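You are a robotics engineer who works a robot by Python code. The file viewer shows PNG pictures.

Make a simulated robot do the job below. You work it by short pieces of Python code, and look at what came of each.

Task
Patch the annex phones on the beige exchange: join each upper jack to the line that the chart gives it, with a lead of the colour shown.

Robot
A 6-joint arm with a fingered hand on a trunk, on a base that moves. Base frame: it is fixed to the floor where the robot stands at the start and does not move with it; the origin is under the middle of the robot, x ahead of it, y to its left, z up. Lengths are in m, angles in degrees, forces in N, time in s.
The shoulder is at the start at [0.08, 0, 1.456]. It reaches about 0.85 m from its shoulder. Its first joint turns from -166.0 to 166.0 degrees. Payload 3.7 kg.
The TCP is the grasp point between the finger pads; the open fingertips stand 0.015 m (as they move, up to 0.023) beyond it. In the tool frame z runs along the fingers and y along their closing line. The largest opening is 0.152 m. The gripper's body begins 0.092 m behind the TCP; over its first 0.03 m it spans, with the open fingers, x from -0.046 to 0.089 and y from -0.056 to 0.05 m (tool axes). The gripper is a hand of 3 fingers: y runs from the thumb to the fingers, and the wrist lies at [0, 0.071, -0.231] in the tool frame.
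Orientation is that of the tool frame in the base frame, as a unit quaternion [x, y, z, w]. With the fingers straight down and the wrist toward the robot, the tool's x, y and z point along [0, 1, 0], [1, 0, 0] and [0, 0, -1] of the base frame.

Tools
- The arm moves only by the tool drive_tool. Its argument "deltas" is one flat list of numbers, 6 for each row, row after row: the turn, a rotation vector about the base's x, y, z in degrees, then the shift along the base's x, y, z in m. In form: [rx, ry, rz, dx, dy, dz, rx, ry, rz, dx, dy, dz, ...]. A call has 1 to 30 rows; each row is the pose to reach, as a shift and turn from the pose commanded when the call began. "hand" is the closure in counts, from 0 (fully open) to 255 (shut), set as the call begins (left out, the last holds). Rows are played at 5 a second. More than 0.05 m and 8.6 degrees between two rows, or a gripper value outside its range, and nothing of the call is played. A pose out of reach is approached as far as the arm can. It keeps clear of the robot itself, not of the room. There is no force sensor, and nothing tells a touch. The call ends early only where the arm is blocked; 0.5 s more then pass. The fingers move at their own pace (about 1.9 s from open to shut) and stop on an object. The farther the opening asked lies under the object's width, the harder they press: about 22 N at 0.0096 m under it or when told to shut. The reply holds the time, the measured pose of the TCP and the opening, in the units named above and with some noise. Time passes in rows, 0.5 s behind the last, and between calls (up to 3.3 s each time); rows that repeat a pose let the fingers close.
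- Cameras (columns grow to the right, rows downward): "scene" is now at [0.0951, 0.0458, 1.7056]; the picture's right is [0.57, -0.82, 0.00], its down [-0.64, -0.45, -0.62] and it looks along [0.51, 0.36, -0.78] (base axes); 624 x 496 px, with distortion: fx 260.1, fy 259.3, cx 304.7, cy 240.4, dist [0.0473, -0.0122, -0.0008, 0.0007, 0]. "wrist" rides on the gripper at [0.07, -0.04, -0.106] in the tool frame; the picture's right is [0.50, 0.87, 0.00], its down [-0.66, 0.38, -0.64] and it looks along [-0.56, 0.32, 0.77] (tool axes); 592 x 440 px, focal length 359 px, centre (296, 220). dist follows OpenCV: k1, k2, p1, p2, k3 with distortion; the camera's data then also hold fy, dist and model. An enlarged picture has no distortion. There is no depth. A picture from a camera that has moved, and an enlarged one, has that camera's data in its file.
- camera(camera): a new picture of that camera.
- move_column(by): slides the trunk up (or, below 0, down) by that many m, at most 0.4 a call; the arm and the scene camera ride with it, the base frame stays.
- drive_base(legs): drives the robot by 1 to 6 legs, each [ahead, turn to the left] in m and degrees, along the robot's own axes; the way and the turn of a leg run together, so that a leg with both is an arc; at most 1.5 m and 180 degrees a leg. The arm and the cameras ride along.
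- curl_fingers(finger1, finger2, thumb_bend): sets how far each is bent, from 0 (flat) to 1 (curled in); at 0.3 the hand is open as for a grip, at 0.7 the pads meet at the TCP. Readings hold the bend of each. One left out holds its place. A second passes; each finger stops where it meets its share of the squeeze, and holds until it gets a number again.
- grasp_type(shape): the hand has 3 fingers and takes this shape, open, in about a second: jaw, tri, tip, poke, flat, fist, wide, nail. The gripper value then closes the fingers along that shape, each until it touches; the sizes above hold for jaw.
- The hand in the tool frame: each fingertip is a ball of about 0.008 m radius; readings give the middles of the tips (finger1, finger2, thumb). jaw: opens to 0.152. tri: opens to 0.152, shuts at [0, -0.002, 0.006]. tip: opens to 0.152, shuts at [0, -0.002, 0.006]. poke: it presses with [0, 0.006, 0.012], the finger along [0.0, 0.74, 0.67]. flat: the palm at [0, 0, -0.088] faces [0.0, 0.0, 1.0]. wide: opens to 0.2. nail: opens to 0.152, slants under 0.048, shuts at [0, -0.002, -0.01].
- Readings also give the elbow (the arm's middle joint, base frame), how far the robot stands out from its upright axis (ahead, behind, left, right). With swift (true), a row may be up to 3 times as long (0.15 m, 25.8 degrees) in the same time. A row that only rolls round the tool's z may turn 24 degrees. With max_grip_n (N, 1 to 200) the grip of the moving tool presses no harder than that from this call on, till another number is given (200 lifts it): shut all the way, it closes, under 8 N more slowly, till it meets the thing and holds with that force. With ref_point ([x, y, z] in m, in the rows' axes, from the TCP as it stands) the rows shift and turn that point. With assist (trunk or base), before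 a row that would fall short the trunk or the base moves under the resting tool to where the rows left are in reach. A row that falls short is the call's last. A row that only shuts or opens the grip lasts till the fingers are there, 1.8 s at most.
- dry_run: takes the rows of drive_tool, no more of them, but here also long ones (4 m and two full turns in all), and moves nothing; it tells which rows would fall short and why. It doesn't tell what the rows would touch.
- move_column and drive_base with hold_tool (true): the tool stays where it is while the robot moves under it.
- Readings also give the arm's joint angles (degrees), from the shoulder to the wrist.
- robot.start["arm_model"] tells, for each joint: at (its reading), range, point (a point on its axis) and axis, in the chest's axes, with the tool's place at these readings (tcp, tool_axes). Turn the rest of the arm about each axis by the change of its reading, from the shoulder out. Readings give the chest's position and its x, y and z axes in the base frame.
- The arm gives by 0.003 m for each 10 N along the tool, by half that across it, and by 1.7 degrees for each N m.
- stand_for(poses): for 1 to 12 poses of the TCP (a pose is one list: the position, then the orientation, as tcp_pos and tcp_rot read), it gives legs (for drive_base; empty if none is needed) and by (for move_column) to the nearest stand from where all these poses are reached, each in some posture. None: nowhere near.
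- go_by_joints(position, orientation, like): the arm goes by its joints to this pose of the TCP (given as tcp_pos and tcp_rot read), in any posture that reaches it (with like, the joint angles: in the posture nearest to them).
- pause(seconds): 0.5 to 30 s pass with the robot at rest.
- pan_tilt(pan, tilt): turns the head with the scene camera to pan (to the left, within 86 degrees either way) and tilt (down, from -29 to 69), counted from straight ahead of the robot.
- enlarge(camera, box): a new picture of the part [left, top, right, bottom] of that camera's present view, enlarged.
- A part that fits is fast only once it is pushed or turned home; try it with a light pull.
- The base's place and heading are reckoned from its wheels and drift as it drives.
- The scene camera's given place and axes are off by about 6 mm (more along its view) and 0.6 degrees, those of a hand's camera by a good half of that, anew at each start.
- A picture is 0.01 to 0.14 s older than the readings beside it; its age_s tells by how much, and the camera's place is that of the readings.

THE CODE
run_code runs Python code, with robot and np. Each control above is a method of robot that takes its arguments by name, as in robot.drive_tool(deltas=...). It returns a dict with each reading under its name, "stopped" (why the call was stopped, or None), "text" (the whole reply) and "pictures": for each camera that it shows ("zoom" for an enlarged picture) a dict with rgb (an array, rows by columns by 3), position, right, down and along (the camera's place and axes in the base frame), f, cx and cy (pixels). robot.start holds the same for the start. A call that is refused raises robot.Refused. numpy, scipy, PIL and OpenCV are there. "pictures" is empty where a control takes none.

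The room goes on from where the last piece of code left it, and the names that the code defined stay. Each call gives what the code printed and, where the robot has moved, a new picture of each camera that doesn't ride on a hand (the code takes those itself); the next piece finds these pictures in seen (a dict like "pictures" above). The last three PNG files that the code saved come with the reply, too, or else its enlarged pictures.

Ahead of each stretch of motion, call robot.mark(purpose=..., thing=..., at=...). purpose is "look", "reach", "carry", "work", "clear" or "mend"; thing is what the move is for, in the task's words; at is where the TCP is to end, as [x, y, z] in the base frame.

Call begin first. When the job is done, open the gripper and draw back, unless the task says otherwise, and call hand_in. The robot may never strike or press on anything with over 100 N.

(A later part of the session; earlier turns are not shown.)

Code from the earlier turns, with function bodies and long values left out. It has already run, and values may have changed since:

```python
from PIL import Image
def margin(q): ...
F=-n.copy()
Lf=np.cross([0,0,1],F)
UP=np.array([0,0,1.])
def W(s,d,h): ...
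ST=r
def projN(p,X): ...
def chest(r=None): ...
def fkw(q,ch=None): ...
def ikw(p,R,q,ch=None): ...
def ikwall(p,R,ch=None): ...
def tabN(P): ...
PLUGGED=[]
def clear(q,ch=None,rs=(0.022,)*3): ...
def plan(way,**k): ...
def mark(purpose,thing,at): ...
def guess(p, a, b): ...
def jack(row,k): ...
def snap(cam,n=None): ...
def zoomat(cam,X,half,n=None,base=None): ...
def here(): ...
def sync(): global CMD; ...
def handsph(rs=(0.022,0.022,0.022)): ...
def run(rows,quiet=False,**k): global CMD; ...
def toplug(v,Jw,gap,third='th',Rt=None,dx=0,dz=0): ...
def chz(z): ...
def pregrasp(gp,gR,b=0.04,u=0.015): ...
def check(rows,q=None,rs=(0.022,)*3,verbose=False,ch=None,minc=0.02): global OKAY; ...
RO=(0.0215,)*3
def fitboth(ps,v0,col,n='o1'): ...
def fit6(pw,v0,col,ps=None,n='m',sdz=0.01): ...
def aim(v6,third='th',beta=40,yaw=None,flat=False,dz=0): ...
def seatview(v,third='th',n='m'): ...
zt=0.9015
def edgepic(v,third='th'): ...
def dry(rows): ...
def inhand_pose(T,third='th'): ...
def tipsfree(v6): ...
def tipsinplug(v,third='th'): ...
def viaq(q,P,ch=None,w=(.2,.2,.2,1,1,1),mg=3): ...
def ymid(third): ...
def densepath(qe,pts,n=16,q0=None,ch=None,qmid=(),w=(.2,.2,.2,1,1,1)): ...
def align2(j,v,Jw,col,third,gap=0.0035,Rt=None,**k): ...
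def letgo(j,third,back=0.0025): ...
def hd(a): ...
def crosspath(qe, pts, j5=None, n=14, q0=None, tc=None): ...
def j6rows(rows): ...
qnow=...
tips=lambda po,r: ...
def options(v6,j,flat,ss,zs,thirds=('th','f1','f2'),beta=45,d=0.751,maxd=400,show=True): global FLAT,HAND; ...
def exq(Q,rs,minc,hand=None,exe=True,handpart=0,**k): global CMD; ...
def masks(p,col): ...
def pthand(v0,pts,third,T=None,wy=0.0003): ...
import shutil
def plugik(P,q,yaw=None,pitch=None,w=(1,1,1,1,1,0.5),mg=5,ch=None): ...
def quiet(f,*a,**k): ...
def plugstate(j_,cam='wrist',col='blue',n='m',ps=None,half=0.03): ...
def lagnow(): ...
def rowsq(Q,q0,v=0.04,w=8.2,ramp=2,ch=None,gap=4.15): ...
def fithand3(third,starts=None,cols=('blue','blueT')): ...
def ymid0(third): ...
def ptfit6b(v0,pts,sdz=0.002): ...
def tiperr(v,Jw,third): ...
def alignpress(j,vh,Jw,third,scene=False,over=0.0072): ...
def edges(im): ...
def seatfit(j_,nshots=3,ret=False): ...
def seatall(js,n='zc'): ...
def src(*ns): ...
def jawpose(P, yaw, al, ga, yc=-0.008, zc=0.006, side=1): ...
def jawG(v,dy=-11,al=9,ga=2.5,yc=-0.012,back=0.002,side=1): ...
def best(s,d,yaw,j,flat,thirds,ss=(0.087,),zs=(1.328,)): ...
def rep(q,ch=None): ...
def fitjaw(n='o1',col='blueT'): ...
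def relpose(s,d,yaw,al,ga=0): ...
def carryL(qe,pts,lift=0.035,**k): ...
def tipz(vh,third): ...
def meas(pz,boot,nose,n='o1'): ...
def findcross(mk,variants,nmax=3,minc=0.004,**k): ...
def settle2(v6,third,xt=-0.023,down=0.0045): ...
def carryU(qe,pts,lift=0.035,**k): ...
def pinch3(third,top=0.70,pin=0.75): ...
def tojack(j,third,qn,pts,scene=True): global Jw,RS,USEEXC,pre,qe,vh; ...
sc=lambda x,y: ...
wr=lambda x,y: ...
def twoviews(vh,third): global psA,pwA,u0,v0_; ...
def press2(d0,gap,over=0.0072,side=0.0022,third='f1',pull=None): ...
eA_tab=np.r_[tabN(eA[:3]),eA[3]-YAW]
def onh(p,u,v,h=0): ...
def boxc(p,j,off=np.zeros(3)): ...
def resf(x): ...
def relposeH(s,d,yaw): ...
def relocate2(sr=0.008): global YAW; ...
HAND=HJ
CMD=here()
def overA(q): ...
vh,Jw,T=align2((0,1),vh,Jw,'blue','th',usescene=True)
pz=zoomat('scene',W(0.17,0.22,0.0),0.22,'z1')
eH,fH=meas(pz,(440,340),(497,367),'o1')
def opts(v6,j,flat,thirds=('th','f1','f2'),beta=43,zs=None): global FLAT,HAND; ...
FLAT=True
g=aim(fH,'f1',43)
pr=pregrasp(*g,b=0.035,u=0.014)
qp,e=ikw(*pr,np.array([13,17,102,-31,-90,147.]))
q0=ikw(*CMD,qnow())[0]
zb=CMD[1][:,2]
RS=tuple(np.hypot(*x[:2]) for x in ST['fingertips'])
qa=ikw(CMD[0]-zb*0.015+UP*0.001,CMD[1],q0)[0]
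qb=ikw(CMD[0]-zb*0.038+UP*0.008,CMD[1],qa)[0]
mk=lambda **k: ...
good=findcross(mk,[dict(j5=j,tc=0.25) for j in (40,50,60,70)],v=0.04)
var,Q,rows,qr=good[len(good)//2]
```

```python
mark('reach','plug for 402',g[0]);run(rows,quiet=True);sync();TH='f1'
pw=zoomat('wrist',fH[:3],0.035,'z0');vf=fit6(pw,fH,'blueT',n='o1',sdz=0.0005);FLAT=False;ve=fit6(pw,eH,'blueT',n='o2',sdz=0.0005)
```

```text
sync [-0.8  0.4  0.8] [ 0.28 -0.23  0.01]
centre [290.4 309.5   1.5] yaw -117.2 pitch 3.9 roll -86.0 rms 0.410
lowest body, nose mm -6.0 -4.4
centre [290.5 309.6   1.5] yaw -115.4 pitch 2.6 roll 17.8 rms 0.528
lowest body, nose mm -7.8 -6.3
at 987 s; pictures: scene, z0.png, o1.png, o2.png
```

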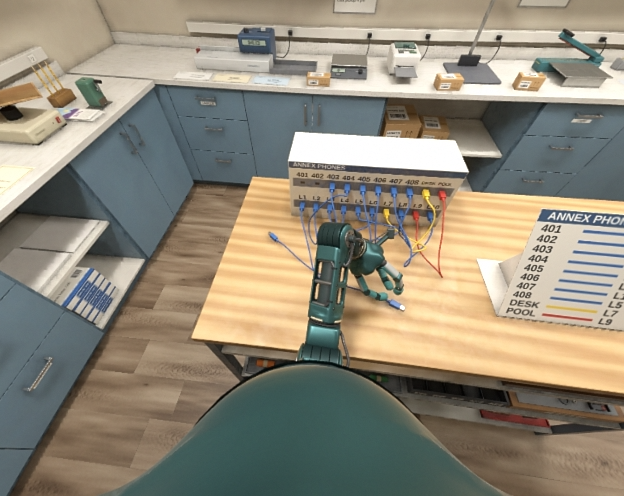

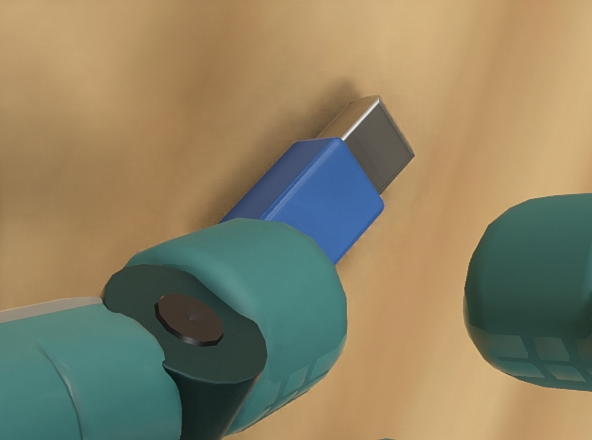

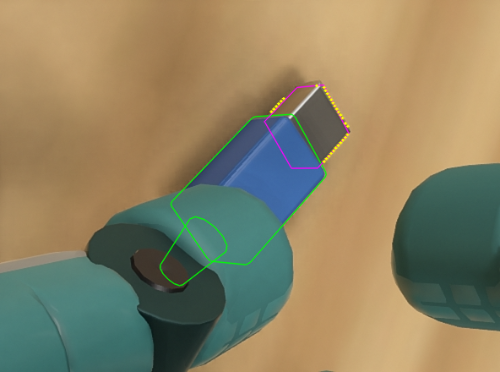

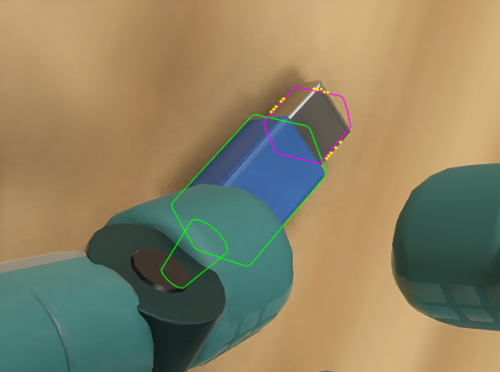

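```python
FLAT=True;v6=fH.copy();gp,gR=aim(v6,'f1',43);rows=plan([(gp,gR)],v=0.012,ramp=1.5);check(rows,rs=RO,minc=-0.003);assert OKAY and dry(rows)
run(rows,hand=208);pw=zoomat('wrist',v6[:3],0.032);v=fit6(pw,v6,'blueT',sdz=0.002);tipsfree(v);print(lagnow())
```

```text
OK [] rows 6 ikerr 0.0000 margin 18 (0, 4) maxstep 2 q_end [ 13.  16. 102. -30. -90. 147.] {'table': (-0.0, 'tip', 5)}
t 988.5 stop None tcp(s,d,h) [284.9 300.3  23.2] err(s,d,h) [ 1.1 -2.8  2.6] rot err [-0.39  0.11  0.09] q [ 12.8  16.8 101.8 -30.7 -90.1 146.7] chest z 1.328 w 0.0285 r [22.  21.9 22.8] bend [0.63, 0.63, 0.63]
centre [288.6 304.8   6.8] yaw -116.6 pitch 2.6 roll -92.5 rms 0.217
lowest body, nose mm -0.3 1.5
tips [[-1.0, 0.9, 28.2], [-21.4, -17.6, 2.4], [-22.7, 21.9, 4.7]] h [np.float64(34.3), np.float64(10.3), np.float64(11.0)]
[ 0.9 -2.3  1.4]
at 989 s; pictures: scene, m.png
```

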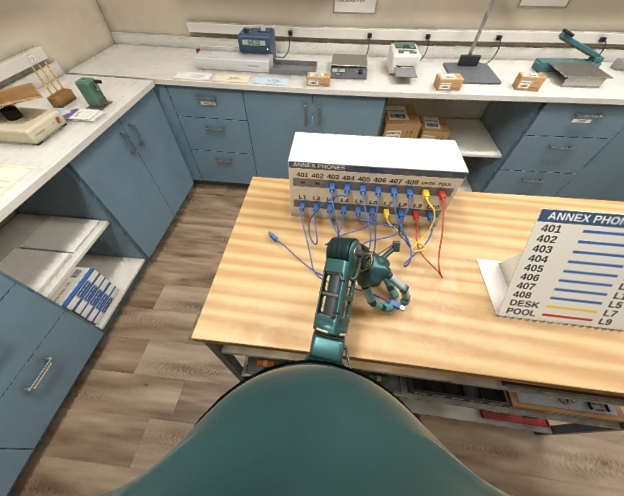

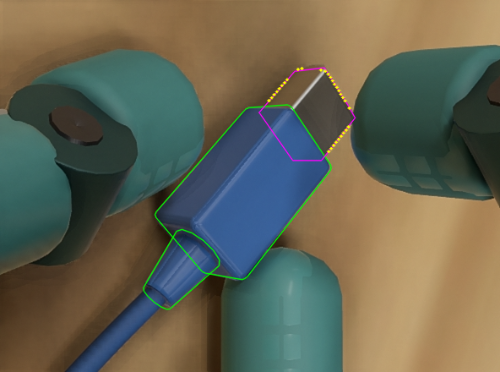

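```python
v[4]=0;v[5]=-90;settle2(v,'f1',xt=-0.0232,down=0.004)
T=here();print('tips h',[round(float((T[0]+T[1]@np.array(x))[2]-zt)*1000,1) for x in ST['fingertips']],lagnow())
y0=ymid0('f1');vh=fithand3('f1',[np.array([0,y0,0.002,0,0,0]),np.array([0.001,y0,0.002,-4,0,0])]);shutil.copy('o1.png','o2.png');R_,t_=inhand_pose(T,'f1')(vh);print('plug front/rear h',round(t_[2]-zt,4),round((t_-R_[:,0]*0.0273)[2]-zt,4))
T_,_=None,None
Ru,tu=inhand_pose((np.zeros(3),np.eye(3)),'f1')(vh);tp=np.array([Ru.T@(np.array(x)-tu) for x in ST['fingertips']])*1000;print(tp.round(1))
up_=np.abs(tp[1:,1]).max() if np.abs(tp[0,1])>np.abs(tp[0,2]) else np.abs(tp[1:,2]).max();print('pinch height',up_)
if up_<4.2 and tp[1:,0].max()<-17 and tp[1:,0].min()>-25.5 and ST['fingertips'][0][2]<0.004:
    vh[3]=(vh[3]+1)/2;tojack((1,2),'f1',[9,40,91,36,-102,59],[(0.22,0.27,0.12),(0.10,0.19,0.18)],scene=False);tipsinplug(vh,'f1')
```

```text
settle [-1.3 -2.3 -6. ]
tips [[-18.3, -1.5, 12.9], [-23.1, -15.1, 1.4], [-24.1, 12.2, 0.7]] h [np.float64(19.7), np.float64(8.1), np.float64(7.5)]
t 991.8 stop None tcp(s,d,h) [282.2 303.1  17.1] err(s,d,h) [ 0.5 -1.5  2.5] rot err [-0.44 -0.01  0.05] q [ 12.3  16.1 101.6 -31.  -89.4 147.5] chest z 1.3288 w 0.0198 r [ 0.8 13.9 14.7] bend [0.76, 0.68, 0.65]
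[[-0.0008, 0.0, -0.0038], [-0.0119, 0.0071, 0.0035], [-0.0002, -0.0147, 0.0042]]
tips h [19.2, 9.8, 8.8] [-0.9 -2.4  2.5]
in hand [1.4 0.4 1.8] [-1.  -0.5  1.6] rms 0.20
tips in plug frame [[-25.1, -0.5, 13.4], [-23.5, -12.5, 4.3], [-23.7, 12.2, 2.6]]
plug front/rear h 0.0051 0.0059
[[-25.1 -13.4  -0.5]
 [-23.5  -4.3 -12.5]
 [-23.7  -2.6  12.2]]
pinch height 4.331113653736071
at 992 s; pictures: scene, o1.png, o2.png
```

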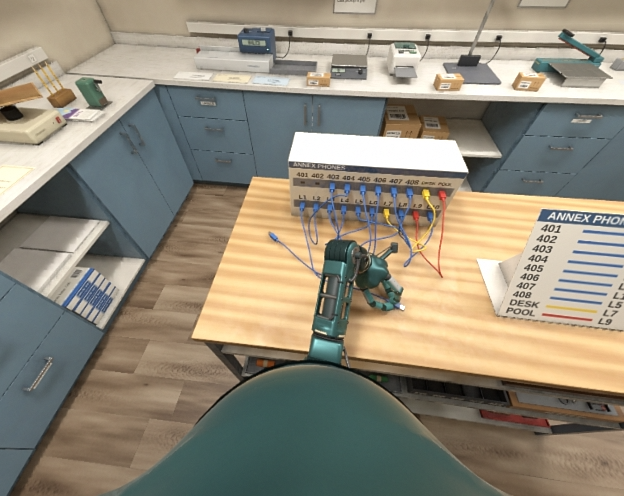

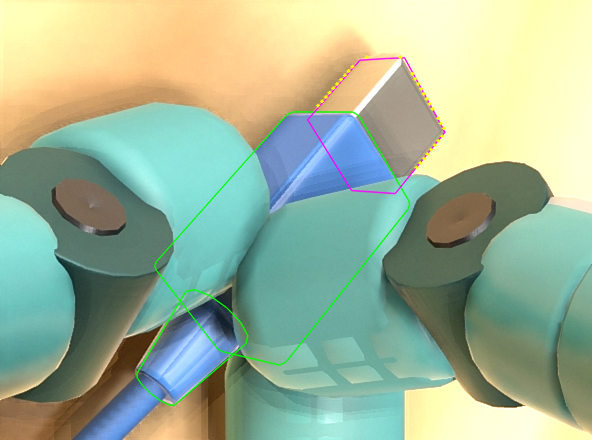

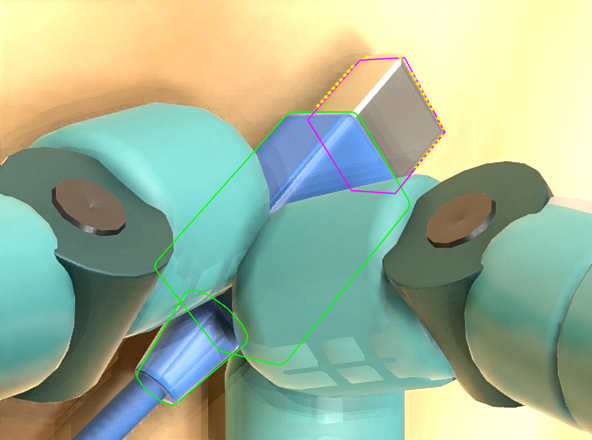

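```python
vh[5]=0.5;tojack((1,2),'f1',[9,40,91,36,-102,59],[(0.22,0.27,0.12),(0.10,0.19,0.18)],scene=False);tipsinplug(vh,'f1');print(ST['fingertips'])
```

```text
[   9.   42.   89.   36. -104.   59.]
OK [] rows 19 ikerr 0.0000 margin 8 (16, 4) maxstep 11 q_end [   9.   42.   89.   36. -104.   59.] {'table': (0.004, 'tip', 0), 'exch': (0.03, 'fing', 18), 'plugs': (0.014, 'fing', 18)}
parts [19]
t 996.1 stop None tcp(s,d,h) [ 45.   43.2 164.9] err(s,d,h) [-1.2 -1.9  1.3] rot err [-0.22 -0.13  0.05] q [   8.9   42.1   89.2   35.8 -104.1   58.8] chest z 1.3288 w 0.0179 r [ 0.3 13.9 14.7] bend [0.75, 0.68, 0.65]
sync [-0.4 -1.5  0.2] [-0.21 -0.15  0.05]
in hand [1.3 0.2 0.8] [ 3.5 -0.7 -0.6] rms 0.24
tips in plug frame [[-23.9, -0.6, 13.6], [-23.6, -12.3, 4.8], [-23.8, 12.4, 4.0]]
grid [((1, 1), 0.49, [-0.7, 1.3]), ((1, 2), 0.5, [-0.8, 1.4])] offset(right,nearer,up) [-0.7 -0.2  1.2]
inhand [1.5 0.  0.5] [ 3.4 -0.6 -0.7] rms 0.23 nE [23]
tip-jack (right,gap,up) [ 1.   8.8 -5. ] rot(F,up,left) [-1.5 -0.1  4.3]
tips in plug frame [[-24.1, -0.4, 13.9], [-23.8, -12.2, 5.0], [-24.0, 12.6, 4.3]]
[[0.0, 0.0003, -0.0018], [-0.0119, 0.0071, 0.0035], [-0.0002, -0.0147, 0.0042]]
at 996 s; pictures: scene, o1.png, o3.png, m.png
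```

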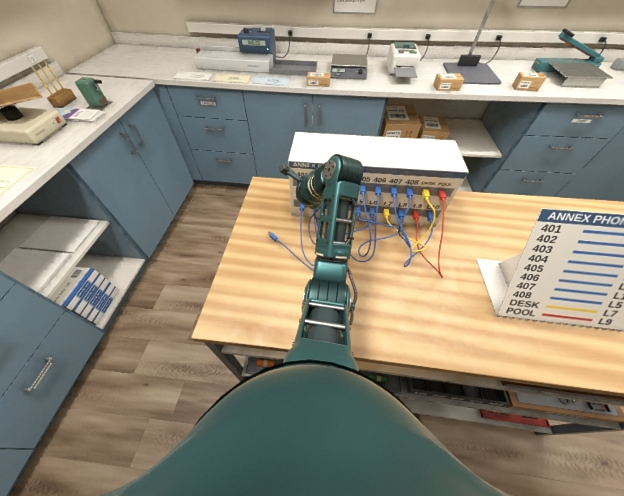

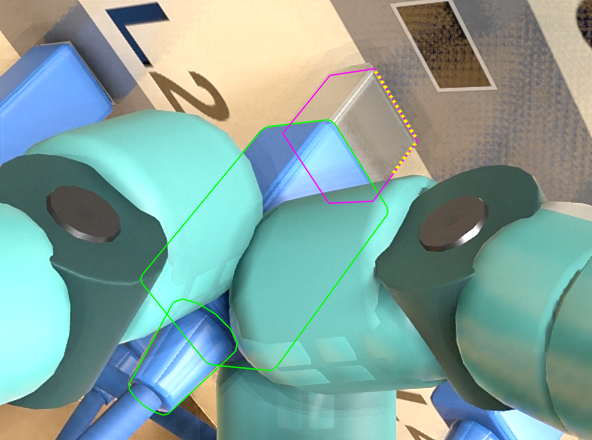

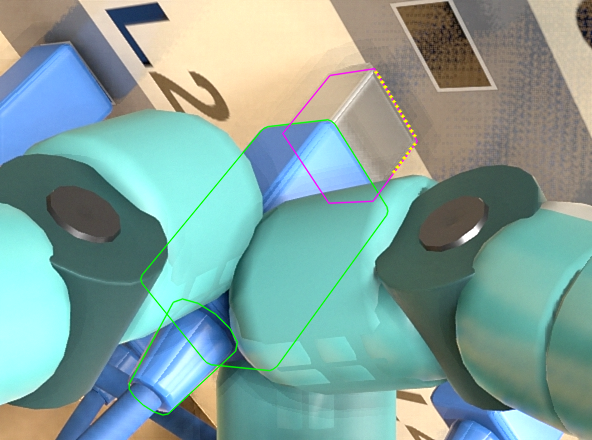

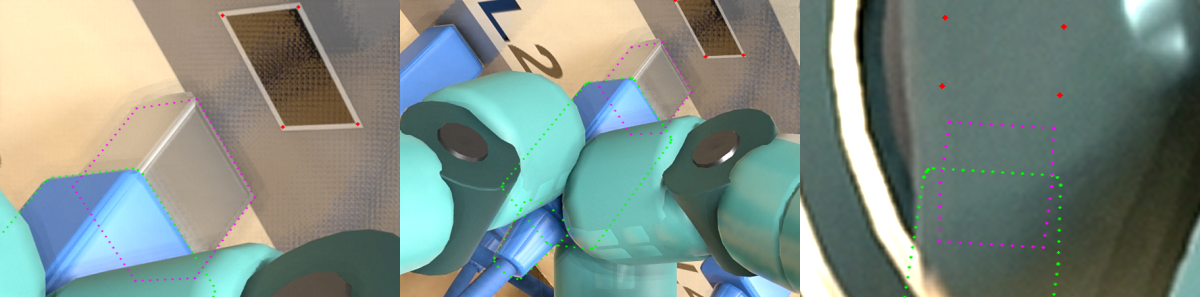

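```python
vp=vh.copy();vh,Jw,T=align2((1,2),vh,Jw,'blue','f1',usescene=False);shutil.copy('m.png','o1.png');e,a=tiperr(vh,Jw,'f1');print(e,a)
if abs(e[0])<2.2 and abs(e[2])<2.2 and e[1]>1 and a<2.6 and np.linalg.norm(vh[:3]-vp[:3])<0.002:
    a0=(CMD[0]+Lf*e[0]*1e-3-UP*e[2]*1e-3+F*(e[1]*1e-3-0.0015),toplug(vh,Jw,0.0015,'f1')[1]);a0=(toplug(vh,Jw,0.0015,'f1')[0],a0[1]);L=0.0015+0.0133+0.0072;rows=[a0]
    for t in (0.08,0.25,0.45,0.65,0.82,0.94,1.0): rows.append((a0[0]+F*L*t-UP*0.0012*np.clip((L*t-0.0095)/(L-0.0095),0,1),a0[1]))
    check(rows,rs=RS,minc=-0.006);assert OKAY and dry(rows);run(rows);seatview(vh,'f1')
```

```text
OK [] rows 3 ikerr 0.0000 margin 12 (0, 4) maxstep 2 q_end [   9.   40.   91.   37. -100.   56.] {'exch': (0.025, 'tip', 2), 'plugs': (0.011, 'fing', 1)}
sync [ 0.4 -0.   0.8] [ 0.14 -0.15 -0.07]
grid [((1, 1), 0.5, [-1.2, 2.2]), ((1, 2), 0.32, [-1.4, 2.4])] offset(right,nearer,up) [-1.1 -0.5  1.9]
inhand [1.4 0.2 0.8] [ 3.5 -0.8 -0.6] rms 0.18 nE [19]
tip-jack (right,gap,up) [0.8 3.8 0.5] rot(F,up,left) [ 0.2 -0.2 -0.1]
tips in plug frame [[-24.1, -0.6, 13.6], [-23.7, -12.3, 4.8], [-24.0, 12.4, 4.0]]
[0.8368 3.8038 0.4617] 0.3070922065041884
OK [] rows 8 ikerr 0.0000 margin 15 (0, 4) maxstep 1 q_end [  9.  43.  83.  37. -97.  54.] {'exch': (0.001, 'tip', 7), 'plugs': (0.001, 'fing', 7)}
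t 999.3 stop None tcp(s,d,h) [ 45.2  21.4 167.5] err(s,d,h) [0.1 6.4 2.2] rot err [ 0.21  0.49 -0.28] q [  9.4  43.   84.1  36.9 -97.3  54.6] chest z 1.3284 w 0.0189 r [ 1.4 13.9 14.4] bend [0.74, 0.68, 0.65]
body front (if unslipped) depth -2.9 lag [0.6 4.7 1.1] tips [[0.0008, 0.0011, -0.0015], [-0.0119, 0.0071, 0.0035], [0.0002, -0.0144, 0.0036]]
at 999 s; pictures: scene, o1.png, m.png
```

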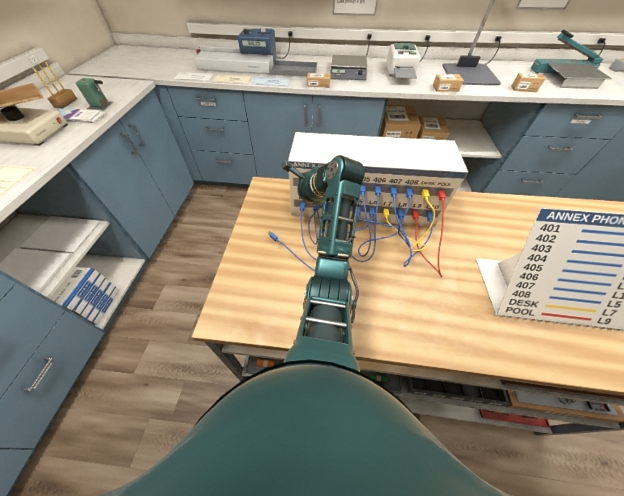

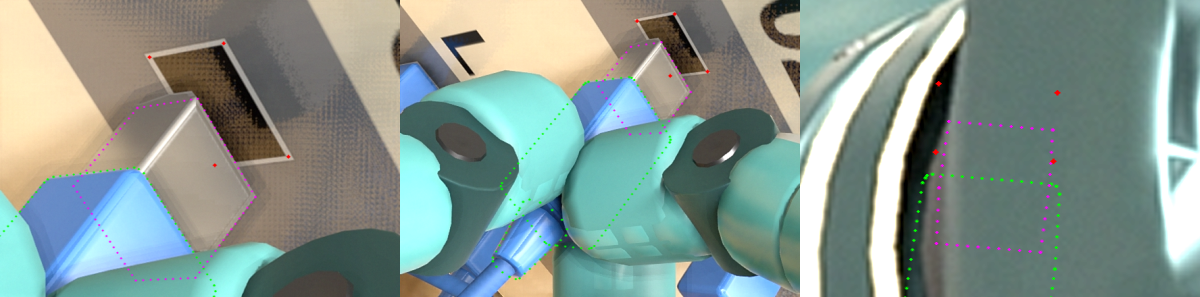

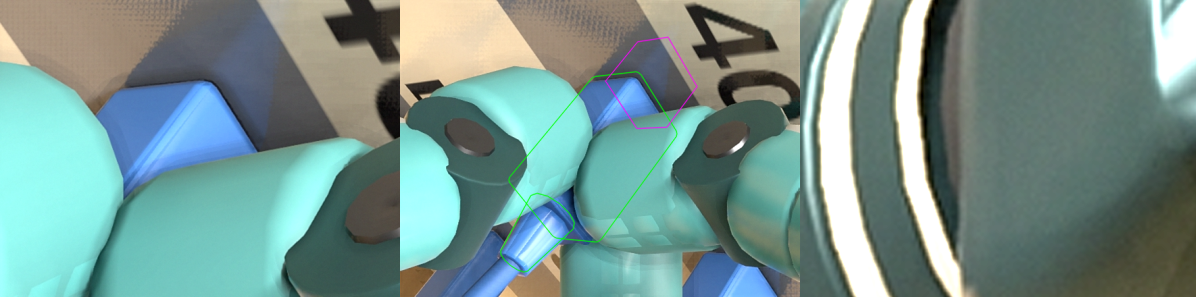

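```python
print(lagnow(), PLUGGED[-3:])
a,la=edgepic(vh,'f1');assert la[1]>3
run(plan([(CMD[0]-F*0.008+UP*0.001,CMD[1])],v=0.005,ramp=1),quiet=True);c,lc=edgepic(vh,'f1');print(la,lc,ST['fingertips']);Image.fromarray(np.hstack([a,c])).save('m.png')
```

```text
[0.6 4.7 1.1] [(1, 4), (1, 3), (0, 1)]
[0.6 4.7 1.1] [-0.  -1.9 -0.6] [[0.0008, 0.0011, -0.0015], [-0.0119, 0.0071, 0.0035], [0.0001, -0.0147, 0.0041]]
at 1000 s; pictures: scene, m.png
```

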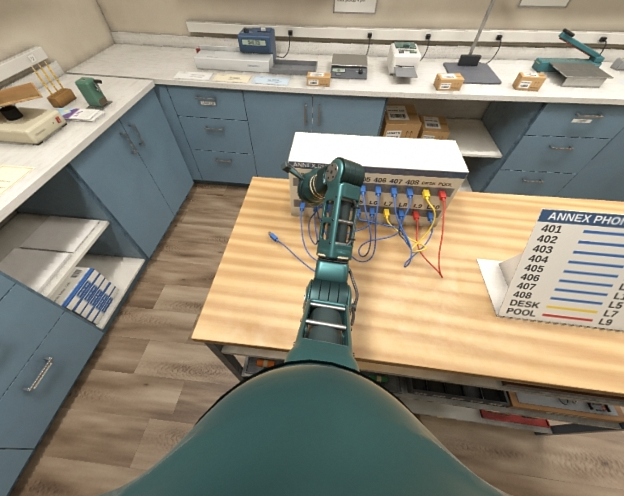

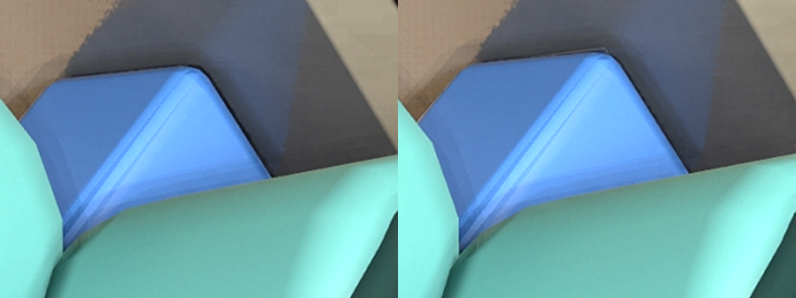

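```python
letgo((1,2),'f1',back=0.0025);print(lagnow(),ST['fingertips']);USEEXC=False
pz=zoomat('scene',W(-0.01,0.14,0.02),0.16,'z1');X=W(*eA_tab[:3]);p=zoomat('scene',X,0.035)
r=fitboth([p],guess(p,projN(p,X-hd(48)*0.02),projN(p,X+hd(48)*0.025)),'blueT');eA=np.r_[r[0][:2],zt+0.0075,r[0][2],0,0]
snap('wrist','z0');opts(eA,(1,1),False,beta=45,zs=(chest()[0][2],1.26))
```

```text
t 1002.3 stop None tcp(s,d,h) [ 45.5  21.2 166.3] err(s,d,h) [ 0.4  0.6 -0. ] rot err [0.26 0.01 0.19] q [  9.5  42.3  85.5  37.2 -97.7  54.4] chest z 1.3293 w 0.0131 r [11.2 19.7 20.8] bend [0.69, 0.64, 0.63]
[-0.7  0.7 -0.1] [[0.01, 0.005, 0.0062], [-0.017, 0.0099, 0.0059], [0.0001, -0.0208, 0.007]]
edge [-82.7 112.3] yaw 49.2 rms 0.231
flat [-83.5 110.5] yaw 47.4 rms 0.433
1.329 th grasp [[6, 20, 81, 75, -52, 108], [6, 20, 81, -105, 51, -72]] insert [([-19, 25, 78, -64, -27, 151], 67, (0.032, 'tip')), ([-19, 25, 78, 116, 27, -29], 67, (0.032, 'tip'))]
1.329 f1 grasp [[4, 40, 63, 41, -111, 11]] insert [([-24, 47, 50, -56, -95, 48], 25, (0.033, 'tip'))]
1.329 f2 grasp [[-7, 24, 90, -16, -78, -84]] insert []
1.26 th grasp [[6, 22, 93, 65, -56, 125]] insert [([-19, 27, 89, -45, -35, 130], 79, (0.032, 'tip')), ([-19, 27, 89, 135, 35, -50], 79, (0.032, 'tip'))]
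1.26 f1 grasp [] insert [([-24, 48, 62, -58, -102, 37], 46, (0.033, 'tip'))]
1.26 f2 grasp [[-7, 29, 98, -15, -90, -87]] insert []
at 1002 s; pictures: scene, z1.png, o1.png, z0.png
```

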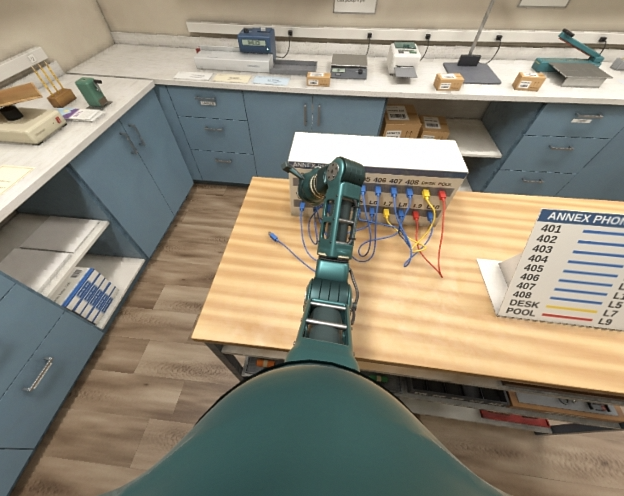

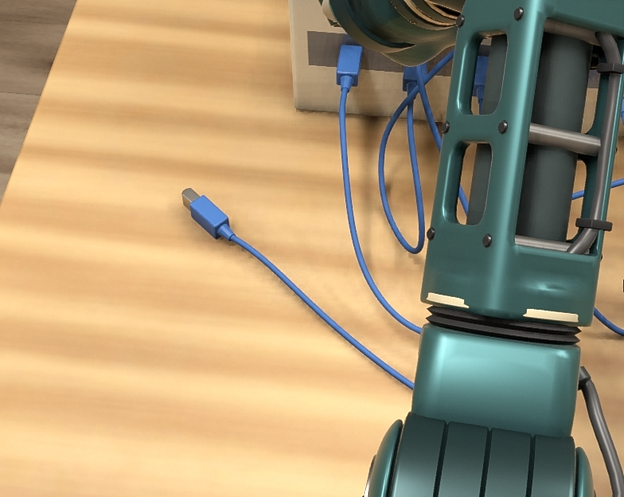

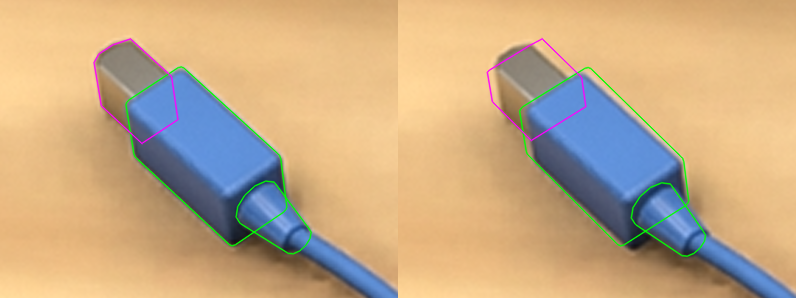

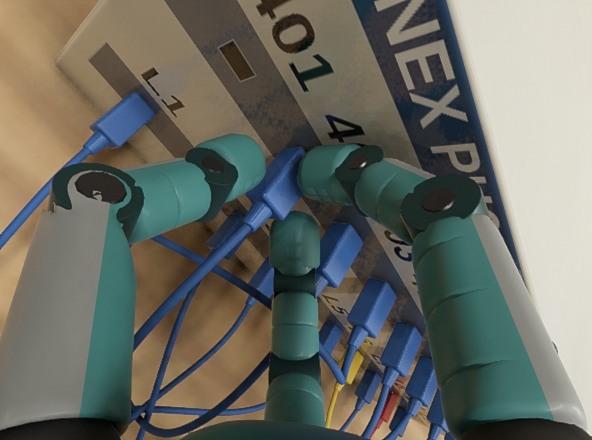

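```python
FLAT=False;TH='f1';g=aim(eA,'f1',43);qg,e=ikw(*g,np.array([4,40,63,41,-111,11.]));print(qg.round(1),e)
for v3 in (-2,0,2.5):
    vv=np.array([0,ymid('f1'),0.001,v3,0,0]);print(v3,[(ikw(*toplug(vv,jack(1,1),gap,'f1'),np.array([-24,47,50,-56,-95,48.]))[0].round(0).tolist(),round(ikw(*toplug(vv,jack(1,1),gap,'f1'),np.array([-24,47,50,-56,-95,48.]))[1],4)) for gap in (0.01,-0.021)])
pr=pregrasp(*g,b=0.025,u=0.01);qp,e=ikw(*pr,qg);print('pre',qp.round(1))
qq=qp.copy();qq[4]=max(qq[4],-112);qp=viaq(qq,pr[0],w=(.05,.05,.05,1,3,1));rep(qp)
sync();q0=ikw(*CMD,qnow())[0];zb=CMD[1][:,2];RS=tuple(np.hypot(*x[:2]) for x in ST['fingertips'])
qa=ikw(CMD[0]-zb*0.015,CMD[1],q0)[0];qb=ikw(CMD[0]-zb*0.04,CMD[1],qa)[0]
Q=[qa,qb]+densepath(qp,[(0.0,0.095,0.18),(-0.045,0.12,0.12)],q0=qb,n=12);qr=exq(Q,RS,0.004,exe=False,v=0.03)
for q in qr: print(q.round(0),tabN(fkw(q)[0]).round(3),{k:v for k,v in clear(q,None,RS).items() if v[0]<0.04})
```

```text
[   4.7   38.5   63.8   41.8 -109.9    9.7] 4.0185825703030954e-07
-2 [([-24.0, 51.0, 41.0, -56.0, -95.0, 54.0], np.float64(0.0)), ([-23.0, 65.0, 11.0, -56.0, -85.0, 67.0], np.float64(0.0192))]
0 [([-24.0, 48.0, 46.0, -56.0, -95.0, 51.0], np.float64(0.0)), ([-22.0, 65.0, 11.0, -57.0, -83.0, 66.0], np.float64(0.0007))]
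2.5 [([-24.0, 45.0, 52.0, -56.0, -94.0, 47.0], np.float64(0.0)), ([-22.0, 55.0, 33.0, -56.0, -88.0, 54.0], np.float64(0.0))]
pre [   6.2   36.8   72.9   43.9 -116.4   14. ]
[   6   32   80   44 -112   14] tcp [-0.064  0.128  0.048] hang [-0.02  0.17 -0.42] tilt 52 yaw 46 pitch 1 elb [0.08 0.46 0.16] wr [0.09 0.2  0.22] {'table': 0.028}
sync [-0.7  0.7 -0.1] [0.19 0.02 0.11]
OK [] rows 11 ikerr 0.0000 margin 3 (10, 4) maxstep 7 q_end [   6.   32.   80.   44. -112.   14.] {'table': (0.026, 'tip', 10), 'exch': (0.007, 'tip', 0), 'plugs': (-0.001, 'tip', 0)}
parts [11]
[  9.  42.  88.  37. -99.  56.] [0.045 0.027 0.171] {'exch': (0.007, 'tip'), 'plugs': (-0.001, 'tip')}
[   9.   41.   94.   38. -103.   59.] [0.046 0.045 0.184] {'exch': (0.025, 'tip'), 'plugs': (0.008, 'tip')}
[   9.   37.  101.   39. -105.   56.] [0.034 0.065 0.189] {'plugs': (0.022, 'tip')}
[   8.   33.  105.   40. -107.   50.] [0.014 0.083 0.185] {'plugs': (0.034, 'tip')}
[   7.   31.  107.   41. -108.   43.] [-0.006  0.099  0.175] {}
[   6.   29.  106.   41. -109.   37.] [-0.025  0.11   0.156] {}
[   6.   28.  103.   42. -110.   32.] [-0.04   0.117  0.132] {}
[   6.   28.   97.   43. -111.   26.] [-0.051  0.123  0.105] {}
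[   6.   30.   90.   43. -111.   20.] [-0.059  0.127  0.077] {}
[   6.   31.   83.   44. -112.   15.] [-0.063  0.128  0.055] {'table': (0.033, 'tip')}
[   6.   32.   80.   44. -112.   14.] [-0.064  0.128  0.048] {'table': (0.026, 'tip')}
at 1002 s; pictures: none, as the robot has not moved
```

```python
TH='th';g=aim(eA,'th',45.5);qg,e=ikw(*g,np.array([6,20,81,75,-52,108.]));pr=pregrasp(*g,b=0.02,u=0.025);qp,e=ikw(*pr,qg);print(qg.round(0),qp.round(0))
qc=ikw(CMD[0]-zb*0.055,CMD[1],qa)[0]
cordH=np.array([np.interp(np.linspace(0,3,30),range(4),c) for c in np.array([(0.046,0.04,0.152),(0.048,0.08,0.13),(0.055,0.13,0.07),(0.06,0.2,0.02)]).T]).T
cordL=np.array([np.interp(np.linspace(0,3,30),range(4),c) for c in np.array([(0.0,0.04,0.062),(0.0,0.08,0.045),(0.005,0.13,0.015),(0.03,0.2,0.003)]).T]).T
def cordclr(q):
    p_,R_,_=fkw(q);return min((round(float(np.linalg.norm(np.r_[cordH,cordL]-tabN(p_+R_@np.array(x[0])),axis=1).min()-x[1]),3),x[2]) for x in handsph(RO))
Q=[qa,qb]+densepath(qp,[(-0.01,0.10,0.19),(-0.06,0.125,0.135)],q0=qb,n=14);qr=exq(Q,RS,0.004,exe=False,v=0.03)
for q in list(qr[::2])+[qg]: print(q.round(0),tabN(fkw(q)[0]).round(3),cordclr(q),{k:v for k,v in clear(q,None,RS).items() if v[0]<0.04})
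```

```text
[  6.  20.  81.  74. -52. 109.] [  7.  19.  91.  68. -56. 119.]
OK [] rows 16 ikerr 0.0000 margin 12 (1, 4) maxstep 7 q_end [  7.  19.  91.  68. -56. 119.] {'table': (0.04, 'tip', 15), 'exch': (0.007, 'tip', 0), 'plugs': (-0.001, 'tip', 0)}
parts [16]
[  9.  42.  88.  37. -99.  56.] [0.045 0.027 0.17 ] (0.012, 'tip') {'exch': (0.007, 'tip'), 'plugs': (-0.001, 'tip')}
[   9.   37.  101.   40. -102.   64.] [0.035 0.063 0.19 ] (0.025, 'tip') {'plugs': (0.022, 'tip')}
[  8.  30. 110.  46. -92.  76.] [0.001 0.092 0.19 ] (0.046, 'fing') {}
[  6.  25. 112.  52. -83.  86.] [-0.03   0.111  0.18 ] (0.075, 'fing') {}
[  5.  22. 109.  57. -76.  95.] [-0.054  0.123  0.149] (0.08, 'fing') {}
[  6.  21. 104.  61. -69. 104.] [-0.063  0.125  0.12 ] (0.061, 'fing') {}
[  6.  20.  98.  65. -62. 112.] [-0.066  0.125  0.091] (0.047, 'fing') {}
[  7.  19.  92.  68. -57. 118.] [-0.068  0.125  0.064] (0.033, 'fing') {}
[  6.  20.  81.  74. -52. 109.] [-0.078  0.116  0.021] (0.005, 'fing') {'table': (0.0, 'tip')}
at 1002 s; pictures: none, as the robot has not moved
```

```python
mark('reach','plug for 401',g[0]);exq(Q,RS,0.004,v=0.03)
pw=zoomat('wrist',eA[:3],0.035);v=fit6(pw,eA,'blueT',n='o1',sdz=0.0005);print(tabN(v[:3])-tabN(eA[:3]))
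v6=eA.copy();v6[:2]=(eA[:2]+v[:2])/2 if np.linalg.norm(v[:2]-eA[:2])<0.005 else eA[:2]
gp,gR=aim(v6,'th',45.5);rows=plan([(gp,gR)],v=0.012,ramp=1.5);check(rows,rs=RO,minc=-0.003);assert OKAY and dry(rows)
run(rows,hand=211);pw=zoomat('wrist',v6[:3],0.032);v=fit6(pw,v6,'blueT',sdz=0.002);tipsfree(v);print(lagnow());zoomat('scene',W(-0.02,0.12,0.04),0.12,'z1');
```

```text
OK [] rows 16 ikerr 0.0000 margin 12 (1, 4) maxstep 7 q_end [  7.  19.  91.  68. -56. 119.] {'table': (0.04, 'tip', 15), 'exch': (0.007, 'tip', 0), 'plugs': (-0.001, 'tip', 0)}
parts [16]
t 1005.7 stop None tcp(s,d,h) [-65.9 124.6  58.8] err(s,d,h) [ 1.6 -0.8 -1. ] rot err [0.11 0.12 0.14] q [  7.8  19.6  90.5  68.6 -56.4 118.7] chest z 1.3283 w 0.013 r [10.3 19.7 20.8] bend [0.69, 0.64, 0.63]
sync [ 0.4 -1.2  0.3] [0.2  0.1  0.15]
centre [-92.7 106.2   1.1] yaw 61.2 pitch 28.3 roll -13.3 rms 0.601
lowest body, nose mm -12.5 -16.5
[-0.01   -0.0062 -0.0064]
OK [] rows 5 ikerr 0.0000 margin 54 (0, 5) maxstep 3 q_end [  6.  20.  81.  74. -52. 109.] {'table': (-0.0, 'tip', 4), 'exch': (0.075, 'cam', 4), 'plugs': (0.046, 'cam', 1)}
t 1007.2 stop None tcp(s,d,h) [-77.  115.9  21. ] err(s,d,h) [ 1.1 -0.3  0.5] rot err [-0.17 -0.09 -0.11] q [  6.   20.   81.5  73.3 -51.8 109.1] chest z 1.3283 w 0.026 r [21.3 21.2 20.8] bend [0.63, 0.63, 0.63]
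centre [-83.9 110.2   7.5] yaw 49.2 pitch 0.2 roll -0.3 rms 0.219
lowest body, nose mm -0.0 1.7
tips [[-25.3, -16.5, -0.2], [-24.7, 20.0, 0.2], [-2.0, 1.5, 21.9]] h [np.float64(7.5), np.float64(7.7), np.float64(29.4)]
[-0.7  0.4 -0.7]
at 1007 s; pictures: scene, o1.png, m.png, z1.png
```

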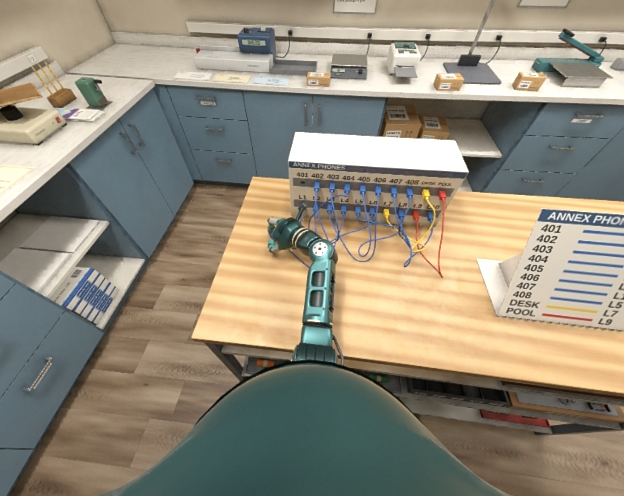

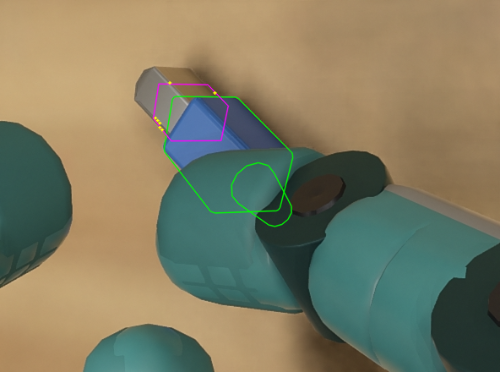

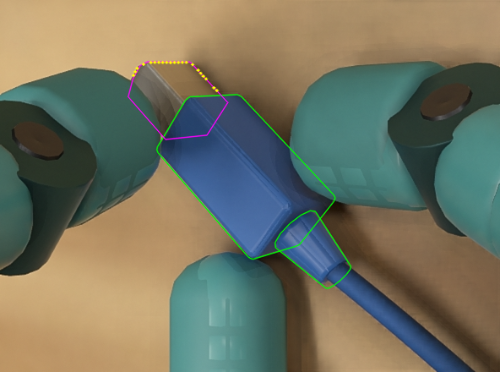

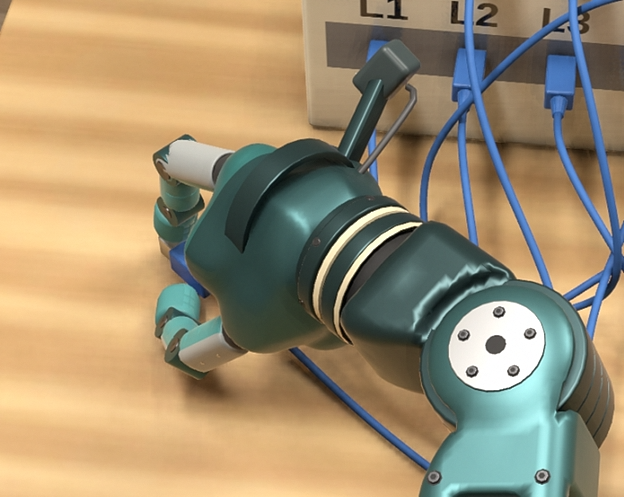

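```python
vv=np.array([0,ymid('th'),0.002,-1,0,0]);pre=toplug(vv,jack(1,1),0.01,'th');qe,e=ikw(*pre,np.array([-19,25,78,-64,-27,151.]));print(qe.round(0),ikw(*toplug(vv,jack(1,1),-0.021,'th'),qe)[0].round(0))
RS=(0.014,0.014,0.005);PT1=[(-0.075,0.125,0.11),(-0.045,0.105,0.155)]
Q=carryU(qe,PT1);rows,qr=rowsq(Q,ikw(*CMD,qnow())[0],v=0.035);check(rows,rs=RS,minc=0.01);print(len(rows),dry(rows))
for q in qr[::2]: rep(q);print('   cord',cordclr(q))
```

```text
[-19.  26.  75. -69. -28. 156.] [-18.  32.  65. -76. -26. 164.]
OK [] rows 16 ikerr 0.0000 margin 16 (15, 5) maxstep 13 q_end [-19.  26.  75. -69. -28. 156.] {'table': (0.011, 'tip', 0), 'exch': (0.026, 'fing', 15), 'plugs': (0.032, 'tip', 15)}
16 True
[  6  20  83  74 -52 109] tcp [-0.078  0.116  0.029] hang [-0.03  0.15 -0.44] tilt 45 yaw 49 pitch 4 elb [0.08 0.52 0.12] wr [0.08 0.26 0.14] {'table': 0.011, 'plugs': 0.048}
   cord (0.009, 'fing')
[  3  17  95  64 -51 112] tcp [-0.079  0.12   0.067] hang [-0.03  0.16 -0.4 ] tilt 47 yaw 47 pitch 3 elb [0.08 0.54 0.11] wr [0.07 0.28 0.18] {'table': 0.047}
   cord (0.044, 'fing')
[ -4  14 106  42 -47 119] tcp [-0.077  0.124  0.094] hang [-0.04  0.17 -0.37] tilt 48 yaw 39 pitch 6 elb [0.06 0.55 0.1 ] wr [0.02 0.31 0.21] {}
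   cord (0.07, 'fing')
[-12  13 112  17 -44 127] tcp [-0.071  0.123  0.123] hang [-0.04  0.17 -0.34] tilt 54 yaw 30 pitch 7 elb [0.05 0.56 0.1 ] wr [-0.02  0.34  0.22] {}
   cord (0.086, 'fing')
[-17  15 110  -8 -40 134] tcp [-0.054  0.112  0.15 ] hang [-0.03  0.16 -0.31] tilt 63 yaw 19 pitch 4 elb [0.04 0.56 0.11] wr [-0.06  0.34  0.23] {}
   cord (0.081, 'tip')
[-21  17 101 -32 -37 141] tcp [-0.038  0.097  0.155] hang [-0.02  0.15 -0.31] tilt 72 yaw 10 pitch 3 elb [0.02 0.55 0.11] wr [-0.09  0.33  0.21] {}
   cord (0.069, 'tip')
[-22  21  89 -53 -33 148] tcp [-0.024  0.08   0.155] hang [-0.01  0.14 -0.31] tilt 83 yaw 3 pitch 1 elb [0.01 0.53 0.12] wr [-0.11  0.3   0.18] {}
   cord (0.054, 'tip')
[-20  25  77 -69 -29 155] tcp [-0.013  0.052  0.153] hang [-0.    0.11 -0.31] tilt 90 yaw -0 pitch -0 elb [0.   0.51 0.13] wr [-0.11  0.27  0.15] {'exch': 0.035, 'plugs': 0.035}
   cord (0.039, 'tip')
at 1007 s; pictures: scene
```

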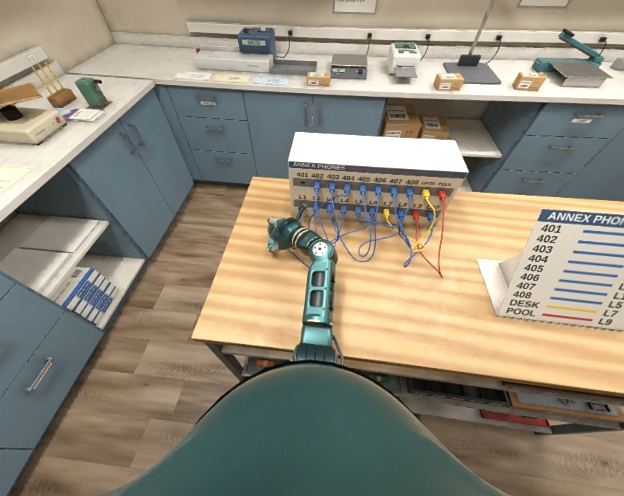

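```python
v[4]=0;settle2(v,'th',xt=-0.0232,down=0.004)
T=here();print('tips h',[round(float((T[0]+T[1]@np.array(x))[2]-zt)*1000,1) for x in ST['fingertips']],lagnow())
vh=fithand3('th');shutil.copy('o1.png','o2.png');tz=tipz(vh,'th')[:2]
if tz[:,2].max()<4.6 and tz[:,0].max()<-17 and tz[:,0].min()>-25.5 and ST['fingertips'][2][2]<0.003:
    vh[3]=(vh[3]+0.5)/2;tojack((1,1),'th',[-19,25,78,-64,-27,151],PT1,scene=True);tipsinplug(vh,'th')
```

```text
settle [ 1.8 -1.7 -3.5]
tips [[-20.6, -14.9, 0.1], [-20.6, 12.3, 0.5], [-5.8, -1.6, 16.3]] h [np.float64(7.7), np.float64(8.0), np.float64(23.8)]
t 1010.8 stop None tcp(s,d,h) [-78.9 112.8  19.5] err(s,d,h) [-0.6 -0.9  2.5] rot err [-0.01 -0.29 -0.03] q [  6.   20.3  80.3  74.3 -51.4 107.9] chest z 1.3278 w 0.0102 r [13.7 13.4  4.9] bend [0.68, 0.68, 0.7]
[[0.0119, 0.0068, 0.0055], [-0.0118, 0.0063, 0.0055], [-0.0002, -0.0049, 0.0042]]
tips h [9.7, 9.9, 18.8] [-0.3  0.3  1.3]
in hand [ 1.1 -0.5  1.3] [-4.5  0.6 -0.4] rms 0.21
tips in plug frame [[-21.9, -11.4, 3.0], [-21.3, 12.3, 3.5], [-14.5, 0.5, 12.3]]
at 1011 s; pictures: scene, o1.png, o2.png
```

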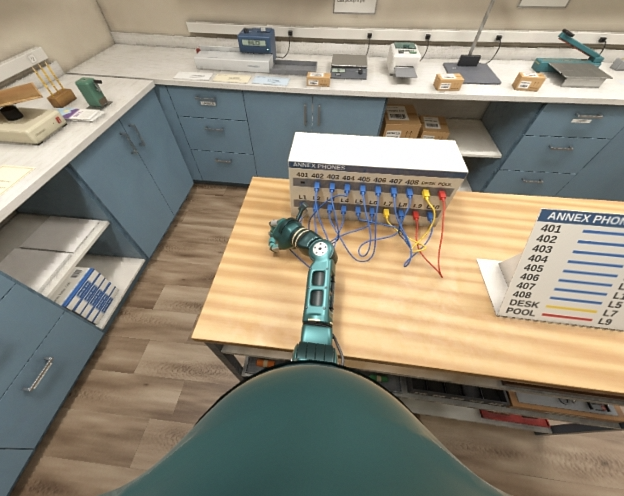

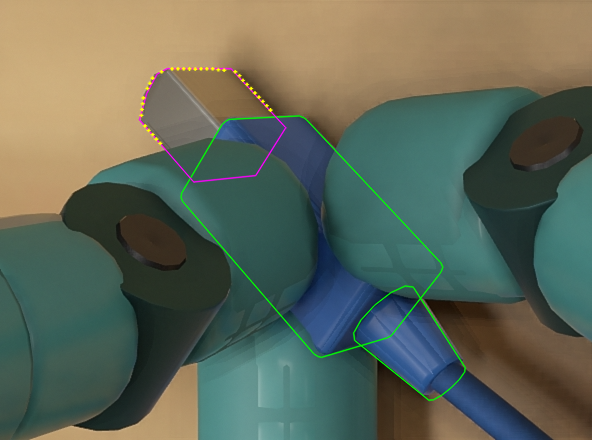

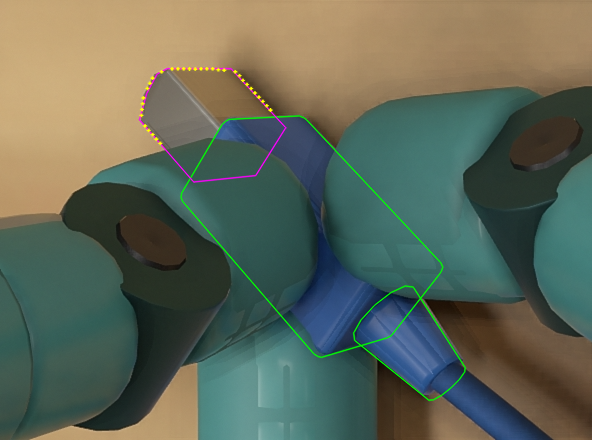

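```python
mark('mend','plug for 401',CMD[0]);run([(CMD[0]-hd(49)*0.0005,CMD[1]),(CMD[0]-hd(49)*0.0012,CMD[1])],hand=224,quiet=True);print(ST['fingertips'],lagnow())
run([CMD]*4,hand=255,quiet=True);T=here();print(ST['fingertips'],'tips h',[round(float((T[0]+T[1]@np.array(x))[2]-zt)*1000,1) for x in ST['fingertips']],lagnow())
vh=fithand3('th');shutil.copy('o1.png','o2.png');tz=tipz(vh,'th')[:2]
if tz[:,2].max()<4.6 and tz[:,0].max()<-17 and tz[:,0].min()>-25.5 and ST['fingertips'][2][2]<0.002:
    vh[3]=(vh[3]+0.5)/2;tojack((1,1),'th',[-19,25,78,-64,-27,151],PT1,scene=True);tipsinplug(vh,'th')
```

```text
[[0.016, 0.0086, 0.0045], [-0.0159, 0.0091, 0.0051], [0.0001, -0.0095, 0.0038]] [-1.   0.1 -0.1]
[[0.0129, 0.0072, 0.005], [-0.0114, 0.0062, 0.006], [0.0001, -0.0039, 0.0021]] tips h [10.3, 10.2, 20.1] [-0.9 -1.6  1.8]
in hand [ 1.7 -1.3  1.4] [-2.7 -0.7 -0.3] rms 0.21
tips in plug frame [[-22.9, -11.6, 3.0], [-21.8, 12.7, 3.1], [-17.7, 1.2, 13.2]]
at 1014 s; pictures: scene, o1.png, o2.png
```

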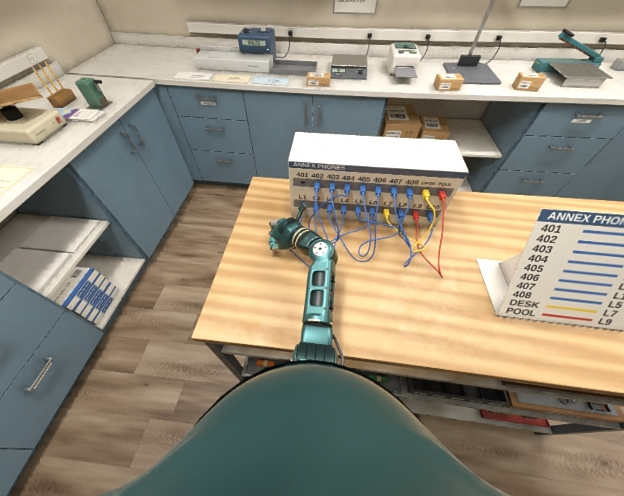

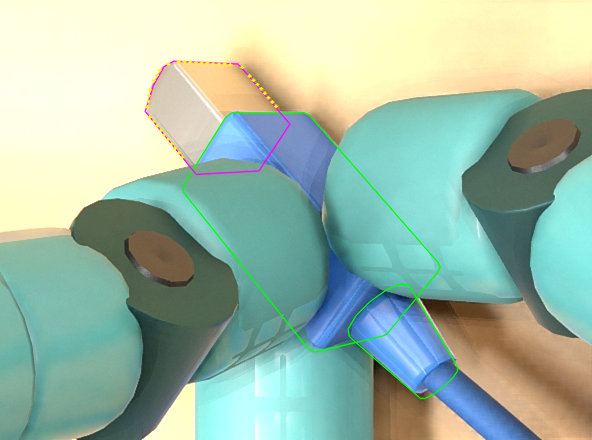

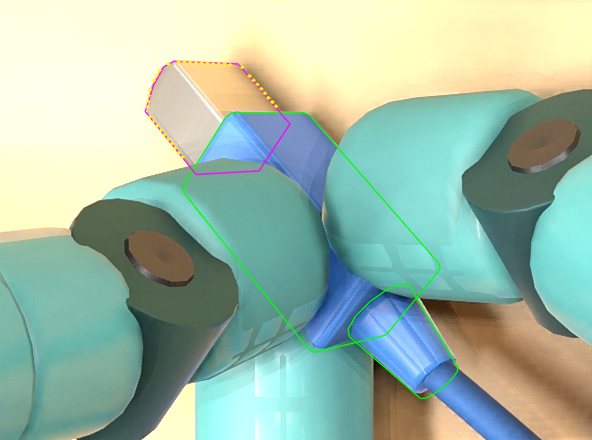

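```python
vh[3]=0.5;tojack((1,1),'th',[-19,25,78,-64,-27,151],PT1,scene=True);tipsinplug(vh,'th');print(ST['fingertips'])
```

```text
[-19.  25.  77. -64. -28. 152.]
OK [] rows 16 ikerr 0.0000 margin 20 (15, 5) maxstep 12 q_end [-19.  25.  77. -64. -28. 152.] {'table': (0.007, 'tip', 0), 'exch': (0.029, 'fing', 15), 'plugs': (0.032, 'tip', 15)}
parts [16]
t 1017.7 stop None tcp(s,d,h) [-12.9  45.9 149.6] err(s,d,h) [-1.1  0.2 -1.3] rot err [-0.31 -0.13 -0.38] q [-19.3  25.5  76.  -65.5 -27.8 153.1] chest z 1.3278 w 0.0083 r [14.6 11.3  2.1] bend [0.68, 0.69, 0.73]
sync [-2.9  0.3 -1.2] [-0.31 -0.07 -0.33]
in hand [ 0.8 -1.5  0.7] [ 2.2 -1.1 -0.3] rms 0.19
tips in plug frame [[-22.0, -11.1, 3.4], [-21.7, 11.0, 4.5], [-19.3, 1.7, 13.1]]
grid [((1, 1), 0.5, [-2.5, 1.6])] offset(right,nearer,up) [-0.8 -1.5  0.6]
inhand [ 1.7 -0.8 -0.5] [ 1.8 -1.3 -0.6] rms 0.25 nE [38, 19]
tip-jack (right,gap,up) [ 0.8 12.1 -1.8] rot(F,up,left) [-0.6 -1.6 -0.6]
tips in plug frame [[-22.8, -11.8, 4.6], [-22.6, 10.3, 5.8], [-20.1, 1.0, 14.3]]
[[0.0126, 0.0073, 0.0052], [-0.0095, 0.0061, 0.0052], [-0.0002, -0.0021, 0.0016]]
at 1018 s; pictures: scene, o1.png, o3.png, m.png
```

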